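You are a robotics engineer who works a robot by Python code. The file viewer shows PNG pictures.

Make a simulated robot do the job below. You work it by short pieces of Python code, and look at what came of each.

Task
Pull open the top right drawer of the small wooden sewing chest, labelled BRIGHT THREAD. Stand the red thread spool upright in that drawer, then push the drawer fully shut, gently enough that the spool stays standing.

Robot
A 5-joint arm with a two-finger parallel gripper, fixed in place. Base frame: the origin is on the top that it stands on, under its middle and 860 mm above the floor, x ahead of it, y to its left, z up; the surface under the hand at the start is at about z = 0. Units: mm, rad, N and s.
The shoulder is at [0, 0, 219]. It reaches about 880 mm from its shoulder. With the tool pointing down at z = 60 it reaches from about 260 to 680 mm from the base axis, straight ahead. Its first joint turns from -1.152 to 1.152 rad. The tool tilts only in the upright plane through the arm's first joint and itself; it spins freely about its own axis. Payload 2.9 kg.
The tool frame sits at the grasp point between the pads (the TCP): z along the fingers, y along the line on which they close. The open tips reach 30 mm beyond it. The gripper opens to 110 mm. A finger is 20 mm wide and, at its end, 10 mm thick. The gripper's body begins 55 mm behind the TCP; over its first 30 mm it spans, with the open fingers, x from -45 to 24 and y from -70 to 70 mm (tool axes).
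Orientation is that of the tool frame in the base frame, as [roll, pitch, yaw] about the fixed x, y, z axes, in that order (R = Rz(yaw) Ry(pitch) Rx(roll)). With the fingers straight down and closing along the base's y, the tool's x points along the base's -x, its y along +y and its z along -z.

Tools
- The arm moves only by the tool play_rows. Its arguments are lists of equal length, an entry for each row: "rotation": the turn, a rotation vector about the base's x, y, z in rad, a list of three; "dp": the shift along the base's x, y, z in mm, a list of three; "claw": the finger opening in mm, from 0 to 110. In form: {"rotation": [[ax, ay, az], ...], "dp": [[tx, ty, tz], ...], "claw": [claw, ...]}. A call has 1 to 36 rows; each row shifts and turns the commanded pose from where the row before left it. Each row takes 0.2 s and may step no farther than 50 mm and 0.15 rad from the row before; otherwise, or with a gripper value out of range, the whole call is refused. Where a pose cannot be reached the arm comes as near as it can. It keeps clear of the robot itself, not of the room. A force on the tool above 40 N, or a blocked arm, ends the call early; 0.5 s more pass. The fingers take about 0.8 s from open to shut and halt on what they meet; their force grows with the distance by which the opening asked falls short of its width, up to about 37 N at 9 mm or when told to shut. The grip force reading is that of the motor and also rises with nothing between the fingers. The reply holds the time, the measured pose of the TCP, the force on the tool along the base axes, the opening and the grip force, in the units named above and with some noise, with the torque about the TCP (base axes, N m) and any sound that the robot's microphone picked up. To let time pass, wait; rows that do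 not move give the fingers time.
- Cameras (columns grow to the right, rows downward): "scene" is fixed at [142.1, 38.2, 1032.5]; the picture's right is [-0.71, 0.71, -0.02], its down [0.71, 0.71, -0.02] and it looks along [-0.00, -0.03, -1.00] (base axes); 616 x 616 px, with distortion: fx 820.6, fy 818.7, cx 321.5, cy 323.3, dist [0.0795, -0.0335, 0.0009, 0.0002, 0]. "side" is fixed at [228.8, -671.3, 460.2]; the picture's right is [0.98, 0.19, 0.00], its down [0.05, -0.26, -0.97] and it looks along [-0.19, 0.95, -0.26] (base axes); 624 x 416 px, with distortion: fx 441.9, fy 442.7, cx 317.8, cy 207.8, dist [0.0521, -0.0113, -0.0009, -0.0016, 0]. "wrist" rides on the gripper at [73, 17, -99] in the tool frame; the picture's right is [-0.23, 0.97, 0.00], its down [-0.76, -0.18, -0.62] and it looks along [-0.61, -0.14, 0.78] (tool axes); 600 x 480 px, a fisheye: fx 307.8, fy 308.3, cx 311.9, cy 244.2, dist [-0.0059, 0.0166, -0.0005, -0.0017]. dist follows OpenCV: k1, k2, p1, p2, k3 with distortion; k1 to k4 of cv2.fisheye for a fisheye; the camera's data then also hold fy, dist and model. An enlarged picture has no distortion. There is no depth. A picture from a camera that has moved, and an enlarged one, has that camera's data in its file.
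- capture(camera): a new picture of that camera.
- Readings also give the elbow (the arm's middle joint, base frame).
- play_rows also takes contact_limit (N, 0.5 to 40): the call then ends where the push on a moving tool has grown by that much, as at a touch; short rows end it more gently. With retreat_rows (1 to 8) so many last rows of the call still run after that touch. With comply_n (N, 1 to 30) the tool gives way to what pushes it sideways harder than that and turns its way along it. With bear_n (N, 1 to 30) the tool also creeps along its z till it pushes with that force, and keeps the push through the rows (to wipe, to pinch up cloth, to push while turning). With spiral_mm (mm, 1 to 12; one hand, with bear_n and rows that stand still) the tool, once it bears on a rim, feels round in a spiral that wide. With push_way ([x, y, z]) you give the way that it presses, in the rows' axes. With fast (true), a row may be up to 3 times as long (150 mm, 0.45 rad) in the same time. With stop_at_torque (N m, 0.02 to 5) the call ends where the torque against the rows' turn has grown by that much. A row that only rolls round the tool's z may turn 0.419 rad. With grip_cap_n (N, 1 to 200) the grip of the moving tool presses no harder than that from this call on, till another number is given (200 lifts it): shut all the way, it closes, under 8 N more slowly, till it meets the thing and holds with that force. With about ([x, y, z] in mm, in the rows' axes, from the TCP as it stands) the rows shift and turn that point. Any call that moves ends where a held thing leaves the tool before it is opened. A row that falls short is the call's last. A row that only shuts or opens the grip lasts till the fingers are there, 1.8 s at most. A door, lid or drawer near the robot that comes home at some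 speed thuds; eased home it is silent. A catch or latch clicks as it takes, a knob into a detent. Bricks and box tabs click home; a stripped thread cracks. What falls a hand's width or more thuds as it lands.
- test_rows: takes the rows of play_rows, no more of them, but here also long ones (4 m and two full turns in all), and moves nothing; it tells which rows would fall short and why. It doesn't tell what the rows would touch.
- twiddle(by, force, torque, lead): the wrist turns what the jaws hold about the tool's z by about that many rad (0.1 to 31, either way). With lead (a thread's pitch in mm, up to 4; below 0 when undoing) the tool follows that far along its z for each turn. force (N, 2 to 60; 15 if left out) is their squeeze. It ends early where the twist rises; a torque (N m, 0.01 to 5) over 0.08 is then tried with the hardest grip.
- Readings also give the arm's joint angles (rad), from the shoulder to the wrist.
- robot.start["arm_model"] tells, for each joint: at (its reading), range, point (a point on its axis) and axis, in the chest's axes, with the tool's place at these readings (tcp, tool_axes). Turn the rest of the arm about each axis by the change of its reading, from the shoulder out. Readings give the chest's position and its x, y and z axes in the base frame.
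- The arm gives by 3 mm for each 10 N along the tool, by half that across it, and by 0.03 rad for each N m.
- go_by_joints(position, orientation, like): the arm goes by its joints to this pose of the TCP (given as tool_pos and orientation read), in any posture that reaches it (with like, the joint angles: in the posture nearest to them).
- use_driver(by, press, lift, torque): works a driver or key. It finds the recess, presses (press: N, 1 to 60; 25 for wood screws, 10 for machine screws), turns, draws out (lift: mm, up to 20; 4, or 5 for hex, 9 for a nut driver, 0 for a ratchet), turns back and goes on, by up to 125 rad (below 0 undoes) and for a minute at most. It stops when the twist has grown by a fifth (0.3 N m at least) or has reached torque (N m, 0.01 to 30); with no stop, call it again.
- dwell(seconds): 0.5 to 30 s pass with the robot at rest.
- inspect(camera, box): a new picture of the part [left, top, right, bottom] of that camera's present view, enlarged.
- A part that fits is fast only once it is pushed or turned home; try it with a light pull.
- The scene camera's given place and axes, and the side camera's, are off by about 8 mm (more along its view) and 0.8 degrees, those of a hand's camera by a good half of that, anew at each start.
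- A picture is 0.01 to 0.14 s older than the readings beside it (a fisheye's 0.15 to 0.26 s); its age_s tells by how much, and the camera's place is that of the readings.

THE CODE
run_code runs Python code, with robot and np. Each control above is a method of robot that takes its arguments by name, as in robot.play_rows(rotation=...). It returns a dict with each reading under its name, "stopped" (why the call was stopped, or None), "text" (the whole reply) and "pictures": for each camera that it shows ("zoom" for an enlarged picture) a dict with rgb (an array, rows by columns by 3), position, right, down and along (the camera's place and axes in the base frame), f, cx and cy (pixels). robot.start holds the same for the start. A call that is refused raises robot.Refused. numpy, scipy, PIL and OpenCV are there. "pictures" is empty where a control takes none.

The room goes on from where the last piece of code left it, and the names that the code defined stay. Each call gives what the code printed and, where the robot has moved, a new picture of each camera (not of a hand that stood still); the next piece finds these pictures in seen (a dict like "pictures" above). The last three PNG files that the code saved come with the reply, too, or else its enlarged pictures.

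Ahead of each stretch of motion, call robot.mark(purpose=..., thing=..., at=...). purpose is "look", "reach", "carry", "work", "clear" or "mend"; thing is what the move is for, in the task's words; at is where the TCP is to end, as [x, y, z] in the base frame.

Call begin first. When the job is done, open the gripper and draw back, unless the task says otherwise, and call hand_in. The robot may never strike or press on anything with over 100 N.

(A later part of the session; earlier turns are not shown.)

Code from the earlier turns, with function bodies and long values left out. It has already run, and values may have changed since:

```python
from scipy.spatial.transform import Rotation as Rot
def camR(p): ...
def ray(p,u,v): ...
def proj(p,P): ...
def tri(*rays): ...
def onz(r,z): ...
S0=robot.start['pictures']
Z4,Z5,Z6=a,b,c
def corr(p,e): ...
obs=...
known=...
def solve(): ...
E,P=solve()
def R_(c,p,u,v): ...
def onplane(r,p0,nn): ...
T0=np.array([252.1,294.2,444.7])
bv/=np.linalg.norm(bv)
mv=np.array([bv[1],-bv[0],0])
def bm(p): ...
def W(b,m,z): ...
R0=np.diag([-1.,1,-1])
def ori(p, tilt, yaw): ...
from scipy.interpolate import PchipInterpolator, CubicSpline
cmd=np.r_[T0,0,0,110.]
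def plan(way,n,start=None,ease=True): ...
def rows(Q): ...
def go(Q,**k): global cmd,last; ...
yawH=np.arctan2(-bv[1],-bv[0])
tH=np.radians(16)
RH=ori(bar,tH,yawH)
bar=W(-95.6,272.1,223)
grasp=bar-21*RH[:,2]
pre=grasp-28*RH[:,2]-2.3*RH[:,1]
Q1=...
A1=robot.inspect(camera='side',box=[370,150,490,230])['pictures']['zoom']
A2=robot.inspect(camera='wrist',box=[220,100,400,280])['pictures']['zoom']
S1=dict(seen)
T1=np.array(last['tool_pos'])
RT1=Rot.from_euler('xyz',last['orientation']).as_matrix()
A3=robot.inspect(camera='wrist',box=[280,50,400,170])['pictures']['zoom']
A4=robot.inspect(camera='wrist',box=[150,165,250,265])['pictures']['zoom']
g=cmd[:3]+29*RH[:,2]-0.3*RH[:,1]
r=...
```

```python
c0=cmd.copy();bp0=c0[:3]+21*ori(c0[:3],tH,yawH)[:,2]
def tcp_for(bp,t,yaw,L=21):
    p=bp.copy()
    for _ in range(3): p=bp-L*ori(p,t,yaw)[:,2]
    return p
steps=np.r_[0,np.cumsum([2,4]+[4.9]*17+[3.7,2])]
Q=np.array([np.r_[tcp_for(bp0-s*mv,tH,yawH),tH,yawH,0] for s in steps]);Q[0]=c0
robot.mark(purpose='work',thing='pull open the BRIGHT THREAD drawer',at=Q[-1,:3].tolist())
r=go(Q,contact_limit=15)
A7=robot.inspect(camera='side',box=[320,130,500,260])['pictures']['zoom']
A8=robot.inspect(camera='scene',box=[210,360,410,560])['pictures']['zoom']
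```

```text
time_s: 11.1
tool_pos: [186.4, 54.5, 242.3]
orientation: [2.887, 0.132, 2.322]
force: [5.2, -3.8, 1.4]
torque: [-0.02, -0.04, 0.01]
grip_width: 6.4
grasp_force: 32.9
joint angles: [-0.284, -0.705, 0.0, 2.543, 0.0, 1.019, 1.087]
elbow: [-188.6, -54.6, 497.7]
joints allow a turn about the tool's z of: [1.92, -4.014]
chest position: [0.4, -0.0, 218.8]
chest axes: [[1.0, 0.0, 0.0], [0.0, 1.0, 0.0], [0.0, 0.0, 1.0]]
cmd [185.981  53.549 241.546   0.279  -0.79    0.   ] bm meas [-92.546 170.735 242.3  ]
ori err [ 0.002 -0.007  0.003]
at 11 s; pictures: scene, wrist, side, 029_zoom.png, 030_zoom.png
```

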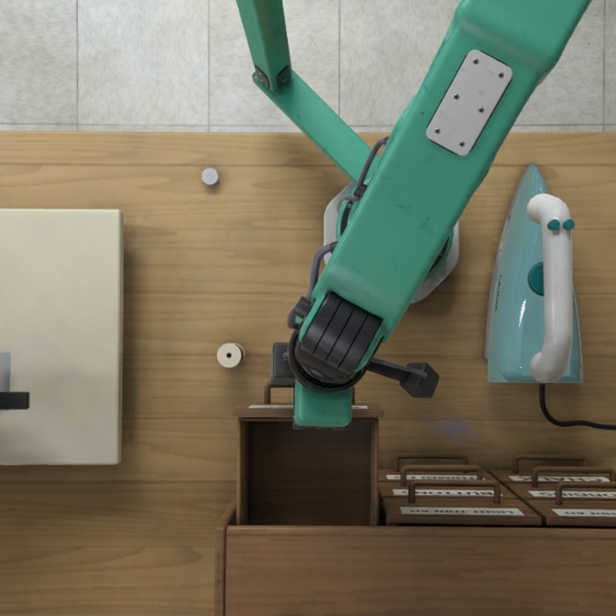

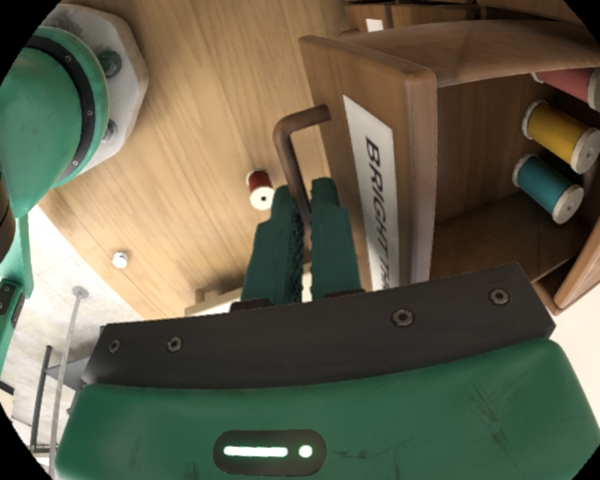

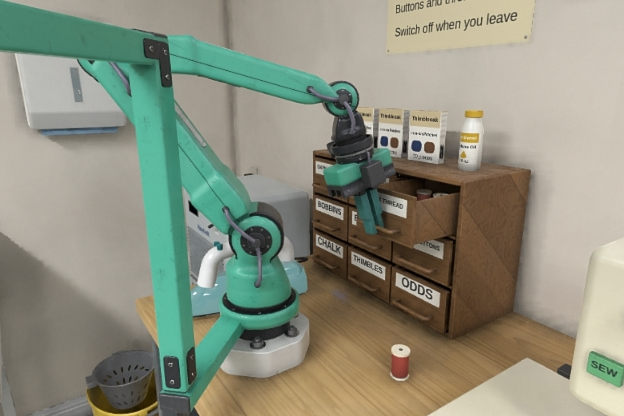

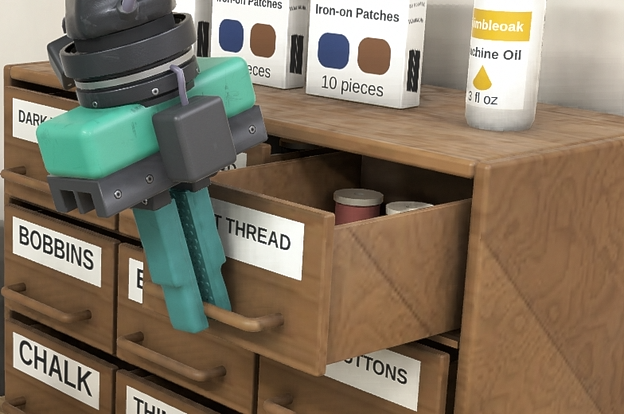

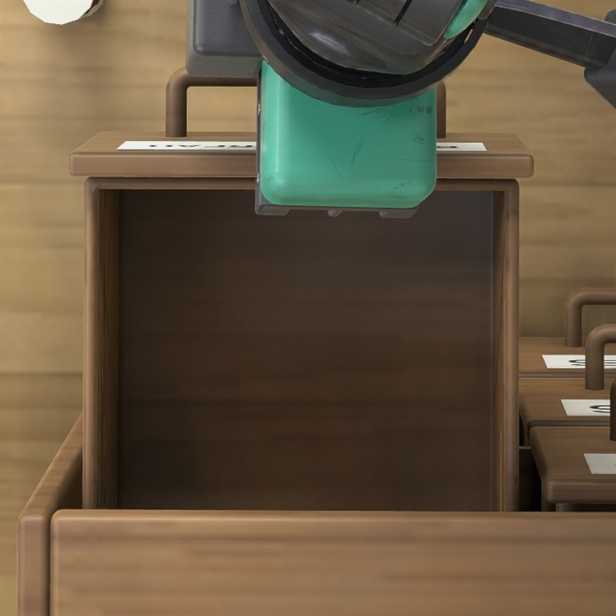

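```python
S2=dict(seen)
A9=robot.inspect(camera='wrist',box=[420,60,600,260])['pictures']['zoom']
A10=robot.inspect(camera='wrist',box=[215,140,315,240])['pictures']['zoom']
print('side top front right',bm(tri(R_('scene',A8,86,180),R_('side',A7,335,230))[0]))
for uv in [(85,300),(99,300),(504,300),(519,300),(200,190),(200,177),(300,511)]: print(uv,bm(onz(R_('scene',A8,*uv),276)))
for z in (200,205,210,215): print(z,bm(onz(R_('scene',A8,120,300),z)),bm(onz(R_('scene',A8,494,300),z)),bm(onz(R_('wrist',S2['wrist'],470,211),z)))
print('front bottom',bm(onplane(R_('side',A7,316,375),W(0,194.5,0),mv)))
print('side bottom',bm(onplane(R_('side',A7,328,363),W(-161.5,0,0),bv)))
print('spool',proj(corr(A10,E['wrist']),P['spool']))
print('spool dia',np.linalg.norm(onz(R_('scene',Z6,227,310),48)-onz(R_('scene',Z6,376,310),48)))
```

```text
side top front right [-162.607  203.721  274.845]
(85, 300) [-161.728  239.493  276.   ]
(99, 300) [-157.423  239.476  276.   ]
(504, 300) [-33.15  238.981 276.   ]
(519, 300) [-28.558 238.963 276.   ]
(200, 190) [-126.495  205.669  276.   ]
(200, 177) [-126.508  201.684  276.   ]
(300, 511) [-95.521 303.638 276.   ]
200 [-158.629  250.222  200.   ] [-32.675 249.721 200.   ] [-164.074  292.924  200.   ]
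205 [-158.125  249.514  205.   ] [-32.908 249.015 205.   ] [-158.115  288.085  205.   ]
210 [-157.621  248.805  210.   ] [-33.141 248.309 210.   ] [-152.155  283.246  210.   ]
215 [-157.117  248.096  215.   ] [-33.374 247.603 215.   ] [-146.196  278.407  215.   ]
front bottom [-165.548  194.5    200.357]
side bottom [-161.5    207.197  202.972]
spool [[318.05  371.441]]
spool dia 29.765644506277464
at 11 s; pictures: 032_zoom.png, 033_zoom.png
```

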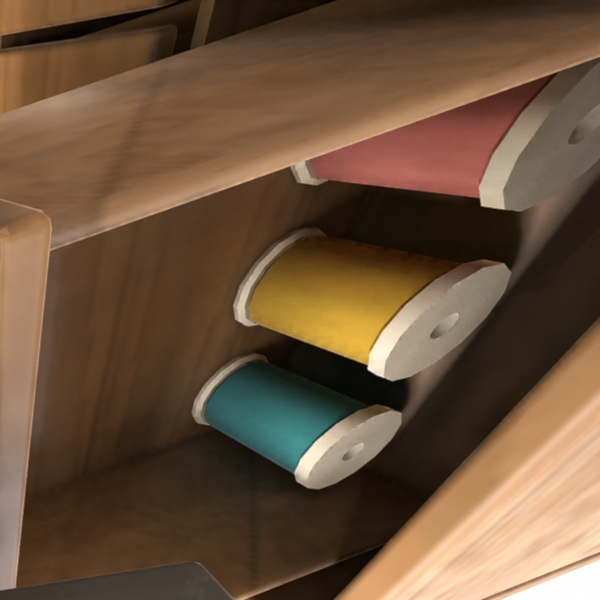

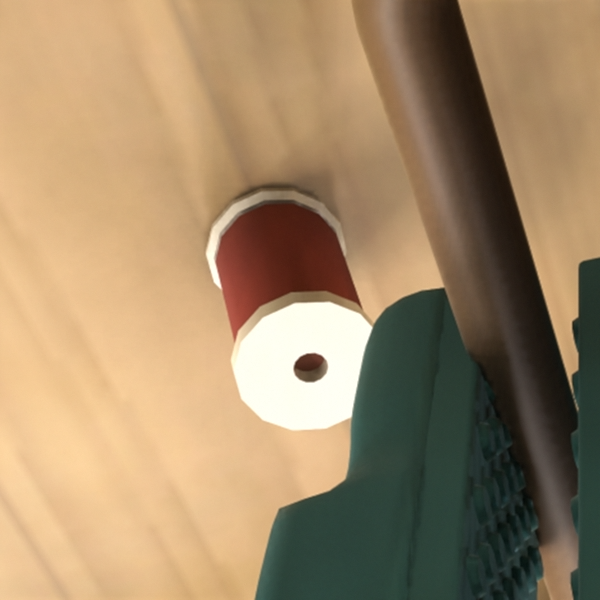

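```python
obs['spool']+=[('wrist',A4,316,351.5),('wrist',A10,310.5,367.5)]
obs['labTL']+=[('wrist',A3,454,244)];obs['labBL']+=[('wrist',A3,309,178)];obs['labBR']+=[('wrist',A2,499,552)];obs['footL']+=[('wrist',A3,254,274)]
known+=[('wrist',A2,226,308,T1+RT1@[10,-8.6,30],1),('wrist',A2,337,283,T1+RT1@[10,8.6,30],1),('side',A1,212,309,T1+RT1@[-10,-8.6,30],1),('side',A1,248,288,T1+RT1@[-10,8.6,30],1)]
E,P=solve()
for n in ['spool','labTL','labBR','footL']: print(n,bm(P[n]))
print('yellow',bm(onz(R_('wrist',A9,445,325),254.5)),'teal',bm(onz(R_('wrist',A9,353,452),254.5)))
def boxpts(x,y,z,st=6):
    g=np.array(np.meshgrid(*[np.linspace(a,b,int(abs(b-a)/st)+2) for a,b in (x,y,z)])).reshape(3,-1).T;return g
def cyl(r,z0,z1): return np.array([[r*np.cos(a),r*np.sin(a),z] for a in np.linspace(0,6.28,30) for z in np.linspace(z0,z1,20)])
body=np.vstack([boxpts((-24,24),(-72,72),(-108,-55)),boxpts((-45,-24),(-25,25),(-115,-56)),boxpts((55,92),(0,35),(-125,-80)),cyl(36,-235,-105)])
def hand(w): return np.vstack([body]+[boxpts((-11,11),(s*w/2,s*(w/2+16)),(-55,2),4) for s in(1,-1)]+[boxpts((-10,10),(s*w/2,s*(w/2+10)),(2,30),4) for s in(1,-1)])
def obst(o):
    f=291.6-o
    return dict(front=((-166,-25),(f,f+8),(200,286)),bar=((-142,-49),(f-23,f-16),(219.5,226.5)),postR=((-142,-135),(f-23,f),(219.5,226.5)),sideR=((-162,-157),(f+8,300),(202,276)),sideL=((-33,-28),(f+8,300),(202,276)),inner=((-162,-28),(f+8,f+12),(202,276)),floor=((-162,-28),(f+8,300),(202,207)),chest=((-180,280),(299,490),(0,300)),lower=((-166,270),(268,299),(0,198)),left=((-22,270),(291,299),(0,286)),leftbar=((2,270),(268,299),(219,227)),machine=((-700,-328),(-35,280),(0,60)),table=((-900,900),(-900,900),(-50,0)),boxes=((-120,250),(385,440),(299,415)))
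def clear(Q,o,more={}):
    ob=obst(o);ob.update(more)
    for i,q in enumerate(Q):
        pts=q[:3]+hand(q[5])@ori(q[:3],q[3],q[4]).T;pts=np.c_[pts@bv,pts@mv,pts[:,2]]
        d={k:np.linalg.norm(np.maximum(0,np.maximum(np.array(b)[:,0]-pts,pts-np.array(b)[:,1])),axis=1).min() for k,b in ob.items()}
        ks=sorted(d,key=d.get)[:2];print(i,bm(q[:3]).round(0),q[3:].round(2),[(k,round(d[k],1)) for k in ks])
sp=P['spool'];sb,sm,_=bm(sp);yawS=yawH+np.pi/2
c1=cmd.copy();c1[5]=13
Rn=ori(cmd[:3],tH,yawH)
for tS in (0,-0.03):
    Q2=plan([np.r_[cmd[:3]-24*Rn[:,2],tH,yawH,13],np.r_[W(-150,138,278),0.15,-0.3,30],np.r_[W(-220,128,240),0.04,0.42,50],np.r_[W(-230,132,155),tS,yawS,56],np.r_[W(sb-4,sm-1.5,98),tS,yawS,56],np.r_[W(sb,sm,82),tS,yawS,56]],22,c1)
    Qt=np.vstack([Q2,np.r_[W(sb,sm,65),tS,yawS,56],np.r_[W(sb,sm,47),tS,yawS,56]])
    print(tS,robot.test_rows(**rows(Qt))['text'])
clear(Qt,97,dict(spool=((sb-15,sb+15),(sm-15,sm+15),(0,49))))
print(np.linalg.norm(rows(Q2)['rotation'],axis=1))
```

```text
cost 13.072811585486326 167 [ 59.753 102.109  -1.276]
scene [ -0.644   1.641 -22.86 ] [0.092 0.347 0.002]
side [ 0.583  3.862 -2.705] [-0.346  0.489  0.391]
wrist [ 1.017  1.625 -0.478] [0.076 0.081 0.088]
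spool [245.183 -36.716  47.338]
labTR [314.611  97.905 277.216]
labTL [234.421 178.436 277.158]
labBR [314.54   97.675 247.194]
labBL [234.571 178.201 247.187]
bTFL [247.15  300.838 403.757]
bTFR [306.823 248.828 403.249]
bTBR [319.367 262.362 403.578]
bBFL [248.098 300.473 299.153]
footR [304.624 107.863 222.794]
footL [244.646 168.48  222.627]
spool [-198.707  148.251   47.338]
labTL [-38.352 292.099 277.158]
labBR [-152.112  292.126  247.194]
footL [-52.621 292.35  222.627]
yellow [-93.258 340.299 254.5  ] teal [-135.319  340.197  254.5  ]
0 every row is in reach
-0.03 every row is in reach
0 [-93. 170. 242.] [ 0.28 -0.79 13.  ] [('front', np.float64(1.3)), ('bar', np.float64(1.6))]
1 [-92. 169. 244.] [ 0.28 -0.79 13.  ] [('bar', np.float64(1.6)), ('front', np.float64(1.9))]
2 [-91. 167. 252.] [ 0.28 -0.79 13.  ] [('bar', np.float64(1.7)), ('front', np.float64(3.9))]
3 [-90. 164. 263.] [ 0.28 -0.79 13.  ] [('front', np.float64(6.6)), ('bar', np.float64(7.6))]
4 [-93. 162. 268.] [ 0.27 -0.77 13.59] [('front', np.float64(8.9)), ('bar', np.float64(12.9))]
5 [-104.  157.  273.] [ 0.25 -0.69 16.68] [('front', np.float64(13.1)), ('bar', np.float64(17.1))]
6 [-124.  148.  276.] [ 0.21 -0.53 22.31] [('front', np.float64(17.8)), ('bar', np.float64(21.2))]
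7 [-144.  140.  278.] [ 0.16 -0.35 28.25] [('front', np.float64(22.6)), ('bar', np.float64(23.9))]
8 [-160.  135.  277.] [ 0.13 -0.2  32.95] [('bar', np.float64(25.1)), ('postR', np.float64(25.1))]
9 [-178.  132.  272.] [ 0.11 -0.05 37.78] [('bar', np.float64(29.7)), ('postR', np.float64(29.7))]
10 [-196.  129.  264.] [ 0.08  0.12 42.49] [('front', np.float64(32.8)), ('bar', np.float64(38.9))]
11 [-211.  128.  253.] [ 0.06  0.27 46.62] [('front', np.float64(24.7)), ('inner', np.float64(37.4))]
12 [-219.  128.  241.] [ 0.04  0.41 49.71] [('front', np.float64(21.4)), ('sideR', np.float64(33.4))]
13 [-223.  129.  226.] [ 0.02  0.53 51.95] [('front', np.float64(24.6)), ('sideR', np.float64(32.9))]
14 [-227.  131.  204.] [-0.    0.65 53.98] [('front', np.float64(30.6)), ('bar', np.float64(37.3))]
15 [-229.  132.  179.] [-0.02  0.74 55.44] [('bar', np.float64(22.9)), ('postR', np.float64(22.9))]
16 [-230.  132.  155.] [-0.03  0.78 56.  ] [('bar', np.float64(23.0)), ('postR', np.float64(23.0))]
17 [-223.  136.  134.] [-0.03  0.78 56.  ] [('bar', np.float64(15.0)), ('postR', np.float64(15.0))]
18 [-212.  142.  116.] [-0.03  0.78 56.  ] [('bar', np.float64(3.5)), ('postR', np.float64(3.5))]
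19 [-204.  146.  102.] [-0.03  0.78 56.  ] [('bar', np.float64(8.6)), ('postR', np.float64(8.6))]
20 [-201.  148.   91.] [-0.03  0.78 56.  ] [('front', np.float64(12.4)), ('spool', np.float64(17.1))]
21 [-199.  148.   84.] [-0.03  0.78 56.  ] [('front', np.float64(11.0)), ('spool', np.float64(13.5))]
22 [-199.  148.   82.] [-0.03  0.78 56.  ] [('front', np.float64(11.0)), ('spool', np.float64(12.5))]
23 [-199.  148.   65.] [-0.03  0.78 56.  ] [('spool', np.float64(12.3)), ('front', np.float64(21.0))]
24 [-199.  148.   47.] [-0.03  0.78 56.  ] [('spool', np.float64(12.3)), ('table', np.float64(15.9))]
[0.    0.001 0.    0.018 0.094 0.175 0.188 0.157 0.164 0.165 0.156 0.134
 0.123 0.124 0.096 0.038 0.001 0.001 0.001 0.    0.    0.   ]
at 11 s; pictures: scene, wrist, side
```

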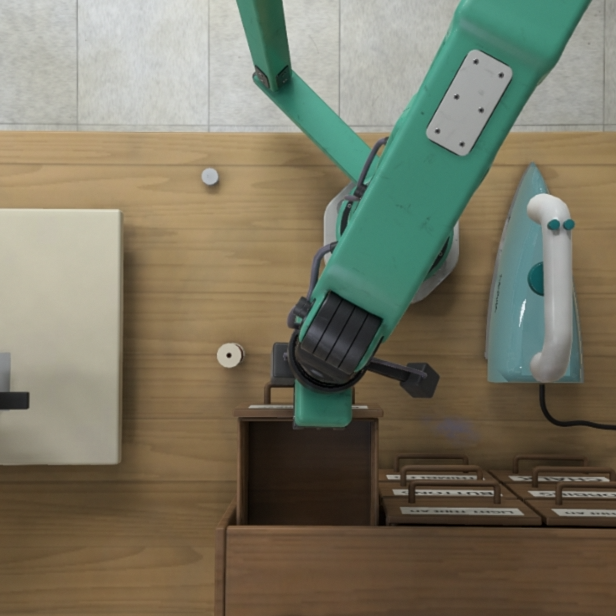

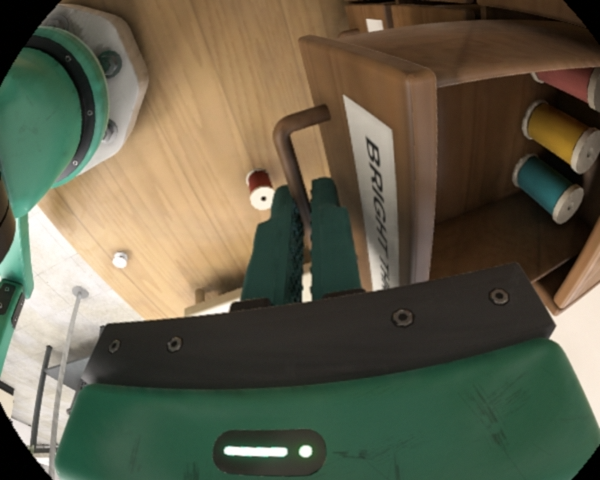

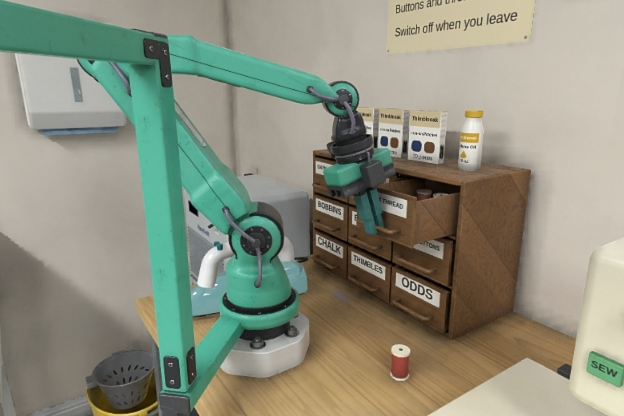

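```python
def plan(way,n,start=None,ease=True,wy=170):
    K=np.array([cmd if start is None else start]+list(way),float)
    d=np.sqrt((np.diff(K[:,:3],axis=0)**2).sum(1)+(170*np.diff(K[:,3]))**2+(wy*np.diff(K[:,4]))**2)+1e-6
    s=np.r_[0,np.cumsum(d)]/d.sum();f=PchipInterpolator(s,K)
    t=np.arange(n+1)/n
    if ease:
        tt=np.linspace(0,1,401);v=np.minimum(1,np.minimum(tt,1-tt)/0.2);c=np.r_[0,np.cumsum((v[1:]+v[:-1])/2)];t=np.interp(t,tt,c/c[-1])
    return f(t)
tS=0
Q2=plan([np.r_[cmd[:3]-24*Rn[:,2],tH,yawH,13],np.r_[W(-150,138,278),0.15,-0.35,30],np.r_[W(-220,126,238),0.05,0.35,50],np.r_[W(-230,126,135),tS,yawS,58],np.r_[W(sb-10,sm-7,94),tS,yawS,58],np.r_[W(sb,sm,79),tS,yawS,58]],24,c1)
Qt=np.vstack([Q2,np.r_[W(sb,sm,65),tS,yawS,58],np.r_[W(sb,sm,47),tS,yawS,58]])
print(robot.test_rows(**rows(Qt))['text'])
clear(Qt,97,dict(spool=((sb-15,sb+15),(sm-15,sm+15),(0,49))))
print(np.linalg.norm(rows(Q2)['rotation'],axis=1))
def q4(q):
    r=np.hypot(q[0],q[1])-201*np.sin(q[3]);z=q[2]-218.8+201*np.cos(q[3])
    return 1.29975+2*np.arccos(np.hypot(r,z)/682.5)-(np.arctan2(336.2,58.67)-np.arctan2(90.7,328.96))
print(np.array([q4(q) for q in Qt]))
```

```text
every row is in reach
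0 [-93. 170. 242.] [ 0.28 -0.79 13.  ] [('front', np.float64(1.3)), ('bar', np.float64(1.6))]
1 [-92. 169. 244.] [ 0.28 -0.79 13.  ] [('bar', np.float64(1.7)), ('front', np.float64(1.9))]
2 [-91. 167. 254.] [ 0.28 -0.79 13.  ] [('bar', np.float64(1.7)), ('front', np.float64(4.1))]
3 [-90. 164. 264.] [ 0.28 -0.79 13.  ] [('front', np.float64(6.9)), ('bar', np.float64(8.7))]
4 [-94. 162. 269.] [ 0.27 -0.77 13.84] [('front', np.float64(9.5)), ('bar', np.float64(13.6))]
5 [-106.  156.  273.] [ 0.25 -0.69 17.15] [('front', np.float64(13.7)), ('bar', np.float64(17.7))]
6 [-123.  148.  276.] [ 0.21 -0.56 22.21] [('front', np.float64(17.8)), ('bar', np.float64(21.2))]
7 [-141.  141.  278.] [ 0.17 -0.42 27.4 ] [('front', np.float64(21.9)), ('bar', np.float64(23.3))]
8 [-155.  137.  278.] [ 0.14 -0.31 31.45] [('bar', np.float64(24.6)), ('postR', np.float64(24.6))]
9 [-169.  133.  275.] [ 0.12 -0.19 35.24] [('bar', np.float64(26.5)), ('postR', np.float64(26.5))]
10 [-184.  130.  270.] [ 0.1  -0.06 39.01] [('front', np.float64(30.3)), ('bar', np.float64(31.8))]
11 [-197.  128.  262.] [ 0.09  0.06 42.62] [('front', np.float64(31.6)), ('bar', np.float64(39.9))]
12 [-209.  127.  254.] [ 0.07  0.18 45.89] [('front', np.float64(23.7)), ('sideR', np.float64(36.2))]
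13 [-217.  126.  244.] [ 0.06  0.29 48.67] [('front', np.float64(19.1)), ('sideR', np.float64(31.7))]
14 [-221.  126.  233.] [ 0.04  0.39 50.89] [('front', np.float64(20.4)), ('sideR', np.float64(30.4))]
15 [-224.  126.  217.] [ 0.03  0.5  53.02] [('front', np.float64(26.5)), ('sideR', np.float64(34.5))]
16 [-227.  126.  197.] [ 0.02  0.61 55.01] [('bar', np.float64(31.8)), ('postR', np.float64(31.8))]
17 [-229.  126.  175.] [ 0.01  0.7  56.65] [('bar', np.float64(23.2)), ('postR', np.float64(23.2))]
18 [-230.  126.  152.] [ 0.    0.76 57.71] [('bar', np.float64(25.9)), ('postR', np.float64(25.9))]
19 [-230.  126.  131.] [ 0.    0.78 58.  ] [('bar', np.float64(26.4)), ('postR', np.float64(26.4))]
20 [-221.  133.  112.] [ 0.    0.78 58.  ] [('bar', np.float64(16.2)), ('postR', np.float64(16.2))]
21 [-210.  140.   97.] [ 0.    0.78 58.  ] [('bar', np.float64(16.5)), ('postR', np.float64(16.5))]
22 [-204.  144.   87.] [ 0.    0.78 58.  ] [('spool', np.float64(11.6)), ('front', np.float64(14.1))]
23 [-200.  147.   81.] [ 0.    0.78 58.  ] [('front', np.float64(10.2)), ('spool', np.float64(12.8))]
24 [-199.  148.   79.] [ 0.    0.78 58.  ] [('front', np.float64(9.9)), ('spool', np.float64(14.0))]
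25 [-199.  148.   65.] [ 0.    0.78 58.  ] [('spool', np.float64(14.0)), ('front', np.float64(21.0))]
26 [-199.  148.   47.] [ 0.    0.78 58.  ] [('spool', np.float64(14.0)), ('table', np.float64(17.0))]
[0.    0.001 0.001 0.023 0.091 0.142 0.149 0.124 0.123 0.127 0.126 0.121
 0.112 0.101 0.109 0.109 0.093 0.062 0.018 0.    0.    0.    0.    0.   ]
[2.542 2.536 2.516 2.491 2.475 2.449 2.415 2.382 2.358 2.339 2.324 2.312
 2.306 2.305 2.315 2.335 2.362 2.392 2.421 2.449 2.486 2.515 2.533 2.542
 2.545 2.555 2.563]
at 11 s; pictures: scene, wrist, side
```

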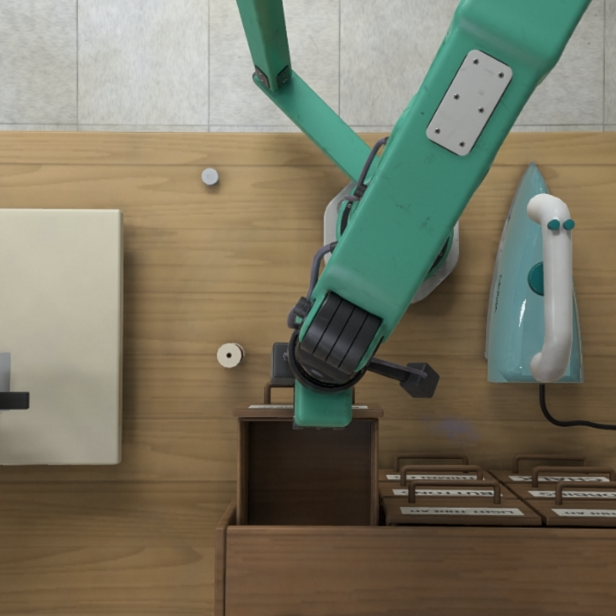

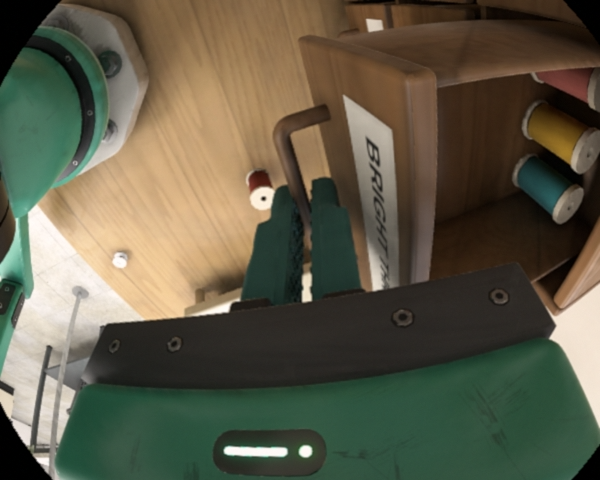

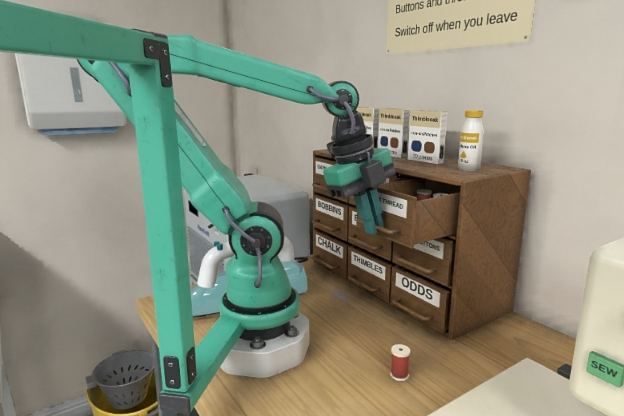

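```python
robot.mark(purpose='clear',thing='handle of the BRIGHT THREAD drawer',at=cmd[:3].tolist())
r=go(np.array([cmd,c1]))
if r['grip_width']>10:
    robot.mark(purpose='reach',thing='red thread spool',at=W(sb,sm,47).tolist())
    r=go(Q2)
B1=robot.inspect(camera='wrist',box=[200,90,420,290])['pictures']['zoom']
B2=robot.inspect(camera='side',box=[330,290,470,390])['pictures']['zoom']
print(proj(corr(B1,E['wrist']),P['spool']))
```

```text
time_s: 12.1
tool_pos: [186.1, 54.3, 242.2]
orientation: [2.889, 0.132, 2.322]
force: [-1.0, -0.9, 0.4]
mean force: [-0.02, -0.01, 0.54]
torque: [-0.05, 0.01, -0.01]
grip_width: 13.1
grasp_force: 0.1
joint angles: [-0.283, -0.705, 0.0, 2.543, 0.0, 1.019, 1.086]
elbow: [-191.9, -54.5, 500.3]
joints allow a turn about the tool's z of: [1.92, -4.014]
chest position: [0.4, -0.0, 218.8]
chest axes: [[1.0, 0.0, 0.0], [0.0, 1.0, 0.0], [0.0, 0.0, 1.0]]
cmd [185.981  53.549 241.546   0.279  -0.79   13.   ] bm meas [-92.476 170.381 242.2  ]
ori err [ 0.    -0.005  0.003]
time_s: 17.3
tool_pos: [244.0, -35.3, 80.0]
orientation: [-3.14, 0.001, -2.358]
force: [0.4, -0.3, 0.4]
torque: [-0.03, -0.03, -0.02]
grip_width: 56.5
grasp_force: 0.1
joint angles: [0.145, 0.054, 0.0, 2.546, 0.0, 0.543, -0.927]
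elbow: [45.2, -7.2, 557.3]
joints allow a turn about the tool's z of: [3.84, -1.92]
chest position: [0.4, -0.0, 218.8]
chest axes: [[1.0, 0.0, 0.0], [0.0, 1.0, 0.0], [0.0, 0.0, 1.0]]
cmd [245.183 -36.716  79.      0.      0.781  58.   ] bm meas [-196.869  148.408   80.   ]
ori err [-0.    -0.002  0.002]
[[293.376 330.823]]
at 17 s; pictures: scene, wrist, side, 041_zoom.png, 042_zoom.png
```

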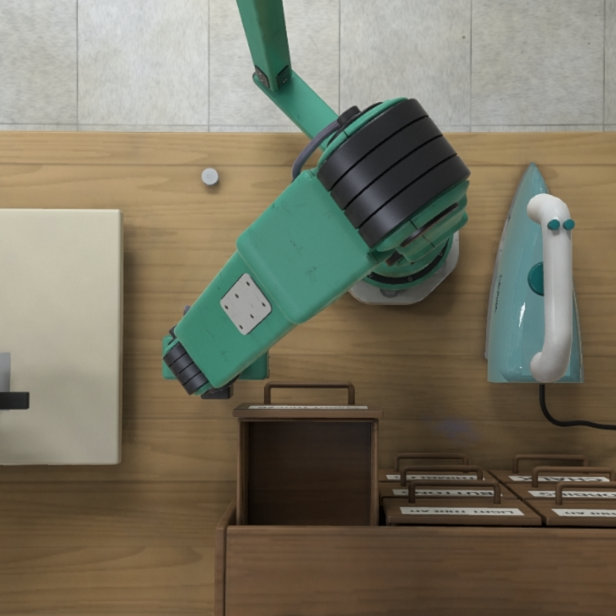

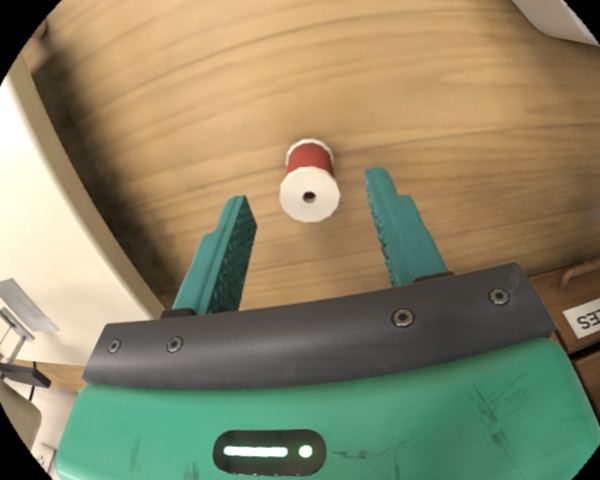

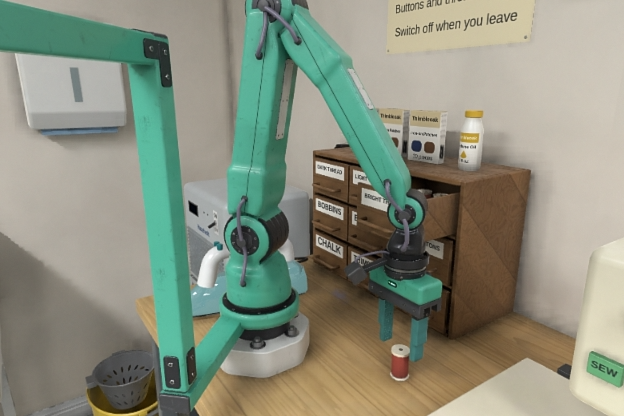

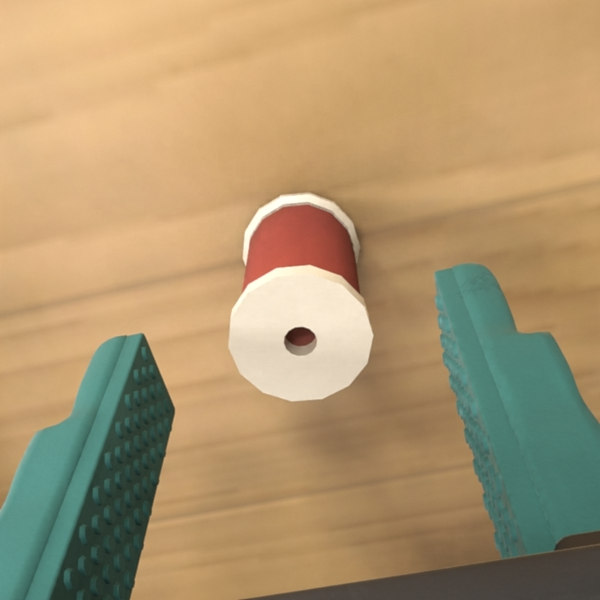

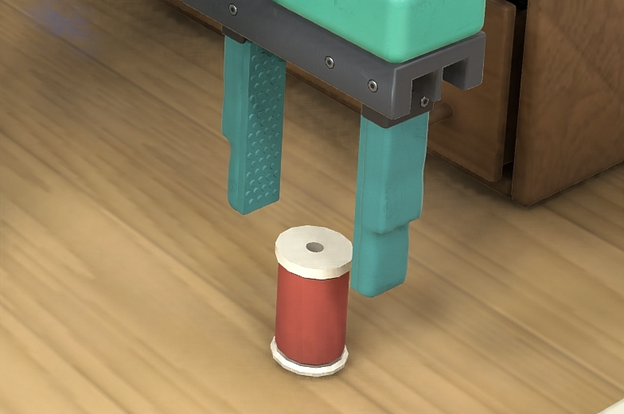

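```python
tl=bm(onz(R_('wrist',B1,143,333),50));tl2=bm(onz(R_('wrist',B1,175,409),50));tr=bm(onz(R_('wrist',B1,435,271),50));so=bm(onz(R_('wrist',B1,300.5,341),47.5))
print(tl,tl2,tr,so)
print(bm(tri(R_('wrist',B1,300.5,341),R_('side',B2,314,247))[0]), bm(tri(R_('wrist',B1,435,271),R_('side',B2,243,215))[0]))
```

```text
[-227.582  140.524   50.   ] [-227.534  159.454   50.   ] [-169.427  140.538   50.   ] [-197.819  150.773   47.5  ]
[-197.511  150.102   47.143] [-169.     139.555   50.029]
at 17 s; pictures: none, as the robot has not moved
```

```python
g=W(sb+0.6,sm+0.5,47)
r=go(plan([np.r_[g,0,yawS,50]],5))
if not r['stopped']:
    q=cmd.copy();q[5]=0
    r=go(np.array([cmd,q]),grip_cap_n=14)
B3=robot.inspect(camera='wrist',box=[200,120,420,320])['pictures']['zoom']
B4=robot.inspect(camera='side',box=[350,315,455,390])['pictures']['zoom']
```

```text
time_s: 19.0
tool_pos: [245.9, -35.5, 48.1]
orientation: [-3.14, 0.001, -2.358]
force: [0.5, 0.2, 0.4]
torque: [0.01, -0.03, -0.03]
grip_width: 50.4
grasp_force: 0.1
joint angles: [0.143, 0.173, 0.0, 2.562, 0.0, 0.408, -0.927]
elbow: [86.8, -14.3, 548.2]
joints allow a turn about the tool's z of: [3.84, -1.92]
chest position: [0.4, -0.0, 218.8]
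chest axes: [[1.0, 0.0, 0.0], [0.0, 1.0, 0.0], [0.0, 0.0, 1.0]]
cmd [245.116 -35.938  47.      0.      0.781  50.   ] bm meas [-198.348  149.616   48.1  ]
ori err [-0.    -0.002  0.002]
time_s: 21.6
tool_pos: [245.7, -35.6, 48.0]
orientation: [-3.14, 0.001, -2.358]
force: [-0.2, 0.0, 0.1]
mean force: [0.04, 0.07, -0.13]
torque: [-0.01, -0.04, 0.0]
grip_width: 28.6
grasp_force: 11.0
joint angles: [0.145, 0.173, 0.0, 2.562, 0.0, 0.408, -0.927]
elbow: [86.8, -14.3, 548.2]
joints allow a turn about the tool's z of: [3.84, -1.92]
chest position: [0.4, -0.0, 218.8]
chest axes: [[1.0, 0.0, 0.0], [0.0, 1.0, 0.0], [0.0, 0.0, 1.0]]
cmd [245.116 -35.938  47.      0.      0.781   0.   ] bm meas [-198.279  149.404   48.   ]
ori err [-0.    -0.002  0.002]
at 22 s; pictures: scene, wrist, side, 046_zoom.png, 047_zoom.png
```

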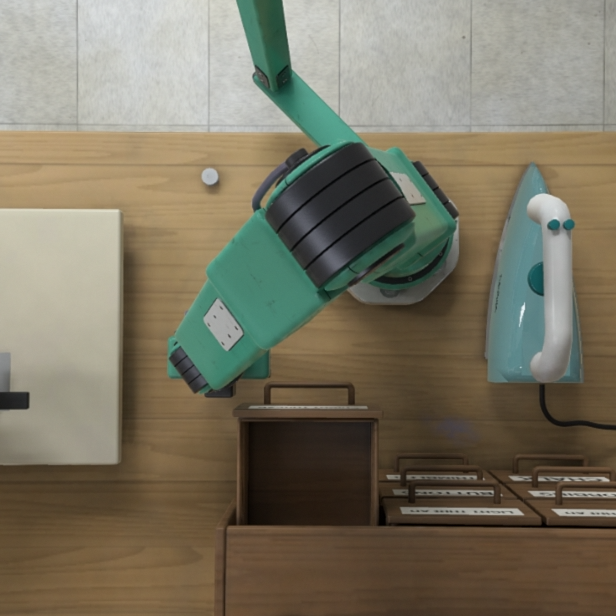

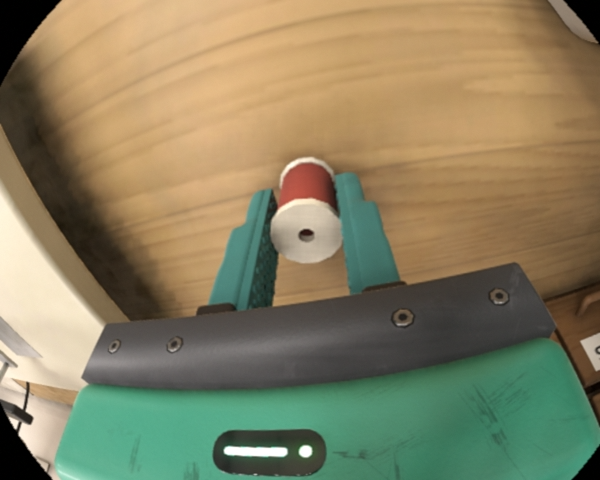

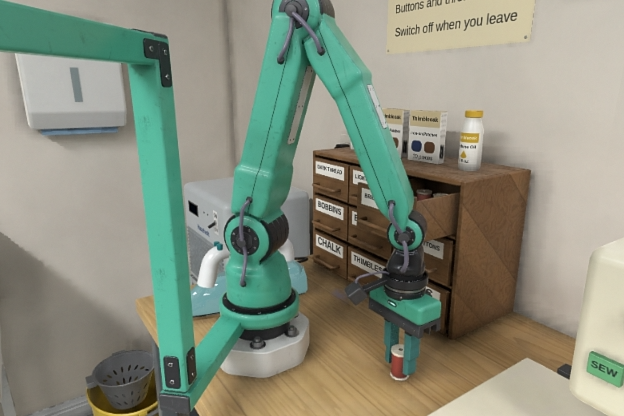

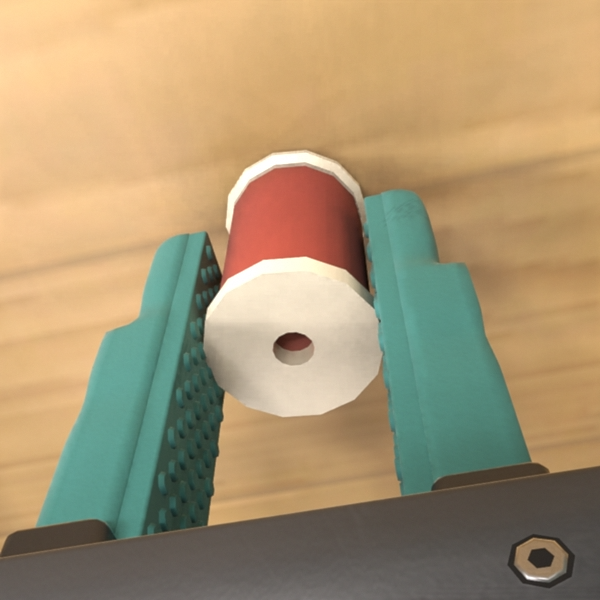

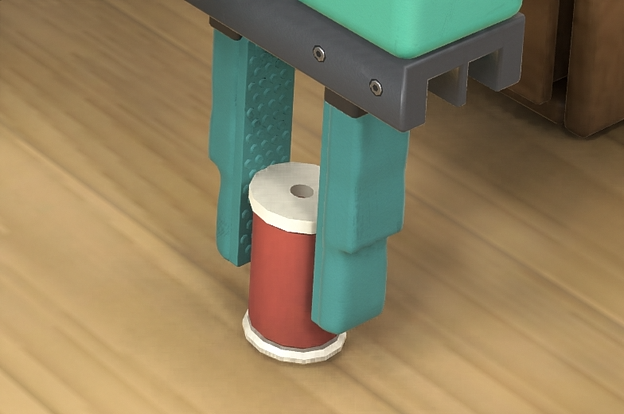

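```python
body0=body.copy();body=np.vstack([body0,cyl(15,0,48)])
pb,pm=-95,252
Q3=plan([np.r_[W(sb-1,sm-1,66),0,yawS,0],np.r_[W(-226,129,115),0,yawS,0],np.r_[W(-229,129,235),0,yawS,0],np.r_[W(-198,165,340),0,yawS,0],np.r_[W(-130,225,356),0,yawS,0],np.r_[W(pb-1,pm-1,315),0,yawS,0],np.r_[W(pb,pm,262),0,yawS,0]],26)
print(robot.test_rows(**rows(Q3))['text'])
clear(np.vstack([Q3,np.r_[W(pb,pm,252),0,yawS,0]])+[0,0,0,0,0,30],97)
```

```text
every row is in reach
0 [-198.  149.   47.] [ 0.    0.78 30.  ] [('table', np.float64(0.0)), ('front', np.float64(20.2))]
1 [-198.  149.   49.] [ 0.    0.78 30.  ] [('table', np.float64(1.5)), ('front', np.float64(20.3))]
2 [-199.  148.   57.] [ 0.    0.78 30.  ] [('table', np.float64(8.8)), ('front', np.float64(20.9))]
3 [-200.  147.   68.] [ 0.    0.78 30.  ] [('front', np.float64(19.3)), ('table', np.float64(20.2))]
4 [-207.  142.   82.] [ 0.    0.78 30.  ] [('front', np.float64(18.2)), ('sideR', np.float64(26.1))]
5 [-220.  133.  100.] [ 0.    0.78 30.  ] [('bar', np.float64(20.0)), ('postR', np.float64(20.0))]
6 [-226.  129.  121.] [ 0.    0.78 30.  ] [('bar', np.float64(22.3)), ('postR', np.float64(22.3))]
7 [-227.  129.  145.] [ 0.    0.78 30.  ] [('bar', np.float64(23.0)), ('postR', np.float64(23.0))]
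8 [-228.  129.  171.] [ 0.    0.78 30.  ] [('bar', np.float64(23.5)), ('postR', np.float64(23.5))]
9 [-228.  129.  197.] [ 0.    0.78 30.  ] [('bar', np.float64(34.5)), ('postR', np.float64(34.5))]
10 [-229.  129.  222.] [ 0.    0.78 30.  ] [('front', np.float64(41.8)), ('inner', np.float64(49.8))]
11 [-229.  130.  246.] [ 0.    0.78 30.  ] [('front', np.float64(43.6)), ('inner', np.float64(55.0))]
12 [-225.  134.  273.] [ 0.    0.78 30.  ] [('front', np.float64(55.8)), ('sideR', np.float64(65.7))]
13 [-219.  142.  301.] [ 0.    0.78 30.  ] [('front', np.float64(48.2)), ('sideR', np.float64(59.3))]
14 [-210.  152.  324.] [ 0.    0.78 30.  ] [('front', np.float64(38.1)), ('sideR', np.float64(49.5))]
15 [-200.  163.  338.] [ 0.    0.78 30.  ] [('front', np.float64(31.6)), ('sideR', np.float64(42.3))]
16 [-187.  176.  346.] [ 0.    0.78 30.  ] [('front', np.float64(17.3)), ('sideR', np.float64(30.3))]
17 [-167.  193.  351.] [ 0.    0.78 30.  ] [('front', np.float64(17.1)), ('sideR', np.float64(27.1))]
18 [-146.  211.  355.] [ 0.    0.78 30.  ] [('front', np.float64(20.8)), ('sideR', np.float64(30.8))]
19 [-128.  227.  356.] [ 0.    0.78 30.  ] [('front', np.float64(23.6)), ('inner', np.float64(32.2))]
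20 [-110.  241.  343.] [ 0.    0.78 30.  ] [('front', np.float64(24.8)), ('inner', np.float64(27.0))]
21 [-97. 250. 321.] [ 0.    0.78 30.  ] [('inner', np.float64(28.6)), ('front', np.float64(32.6))]
22 [-96. 251. 302.] [ 0.    0.78 30.  ] [('inner', np.float64(29.9)), ('chest', np.float64(32.6))]
23 [-95. 252. 286.] [ 0.    0.78 30.  ] [('inner', np.float64(30.2)), ('floor', np.float64(30.6))]
24 [-95. 252. 273.] [ 0.    0.78 30.  ] [('floor', np.float64(17.8)), ('lower', np.float64(26.8))]
25 [-95. 252. 265.] [ 0.    0.78 30.  ] [('floor', np.float64(9.7)), ('lower', np.float64(18.8))]
26 [-95. 252. 262.] [ 0.    0.78 30.  ] [('floor', np.float64(7.0)), ('lower', np.float64(16.0))]
27 [-95. 252. 252.] [ 0.    0.78 30.  ] [('floor', np.float64(0.0)), ('lower', np.float64(6.1))]
at 22 s; pictures: scene, wrist, side
```

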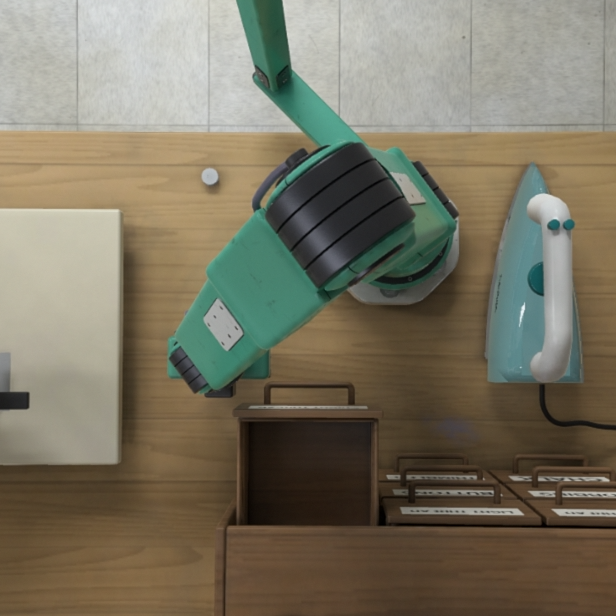

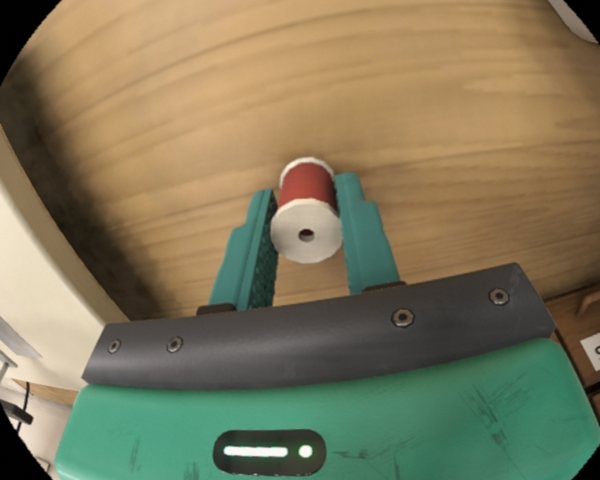

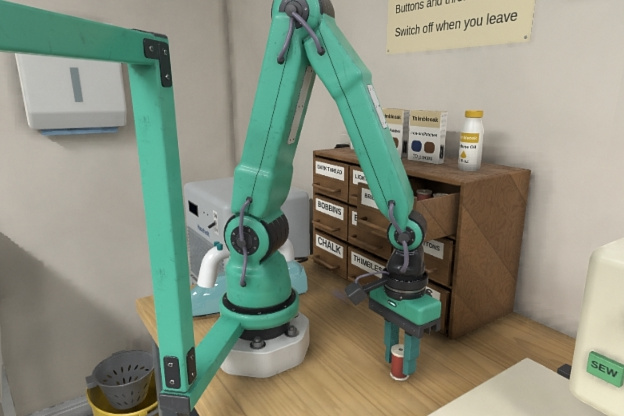

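```python
robot.mark(purpose='carry',thing='red thread spool',at=W(pb,pm,254).tolist())
r=go(Q3)
B5=robot.inspect(camera='wrist',box=[200,120,420,320])['pictures']['zoom']
B6=robot.inspect(camera='side',box=[350,140,485,240])['pictures']['zoom']
```

```text
time_s: 27.5
tool_pos: [246.2, 110.3, 262.3]
orientation: [-3.141, -0.001, -2.36]
force: [0.2, -0.3, -0.5]
torque: [0.0, 0.03, 0.01]
grip_width: 28.6
grasp_force: 10.7
joint angles: [-0.424, -0.258, 0.0, 2.187, 0.0, 1.215, -0.356]
elbow: [-53.0, -22.2, 556.0]
joints allow a turn about the tool's z of: [3.316, -2.618]
chest position: [0.4, -0.0, 218.8]
chest axes: [[1.0, 0.0, 0.0], [0.0, 1.0, 0.0], [0.0, 0.0, 1.0]]
cmd [245.834 109.976 262.      0.      0.781   0.   ] bm meas [-95.028 252.488 262.3  ]
ori err [-0.001  0.     0.   ]
at 28 s; pictures: scene, wrist, side, 052_zoom.png, 053_zoom.png
```

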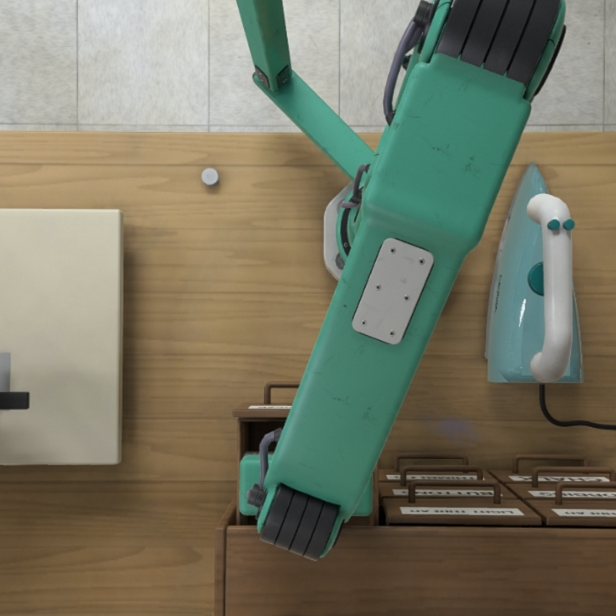

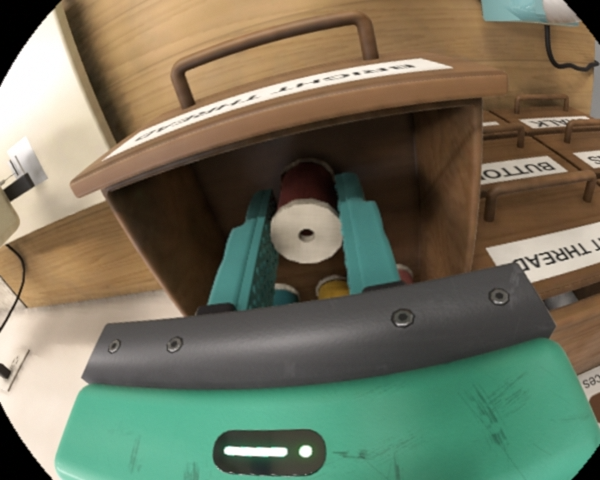

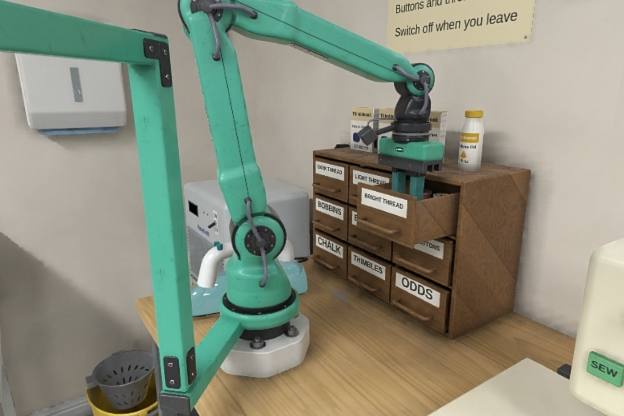

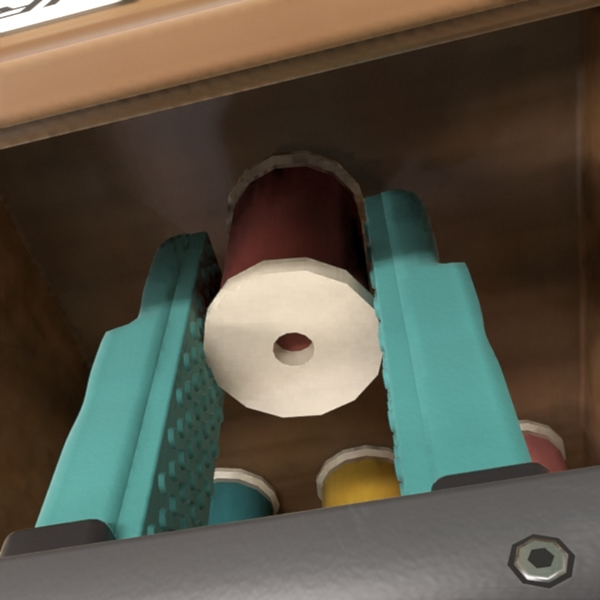

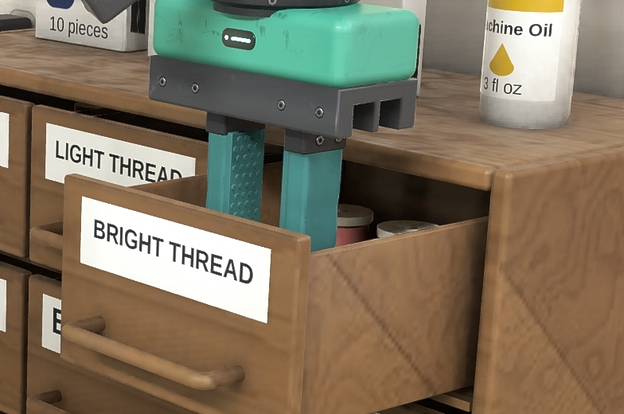

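```python
q=cmd.copy();q[2]=251
r=go(plan([q],11,ease=False),contact_limit=2)
B7=robot.inspect(camera='wrist',box=[200,120,420,320])['pictures']['zoom']
```

```text
time_s: 30.1
tool_pos: [245.3, 111.8, 254.4]
orientation: [-3.139, -0.001, -2.36]
force: [-0.2, 0.7, -0.1]
torque: [0.0, 0.01, 0.0]
grip_width: 28.6
grasp_force: 10.6
joint angles: [-0.426, -0.251, 0.0, 2.208, 0.0, 1.187, -0.356]
elbow: [-46.8, -23.6, 557.3]
joints allow a turn about the tool's z of: [3.316, -2.618]
chest position: [0.4, -0.0, 218.8]
chest axes: [[1.0, 0.0, 0.0], [0.0, 1.0, 0.0], [0.0, 0.0, 1.0]]
stopped in row 11: the force on the tool changed by as much as was asked; the commanded pose now lies on the row's line, as far along as the tool got
cmd [245.834 109.976 251.      0.      0.781   0.   ] bm meas [-93.329 252.905 254.4  ]
ori err [-0.003 -0.001  0.   ]
at 30 s; pictures: scene, wrist, side, 056_zoom.png
```

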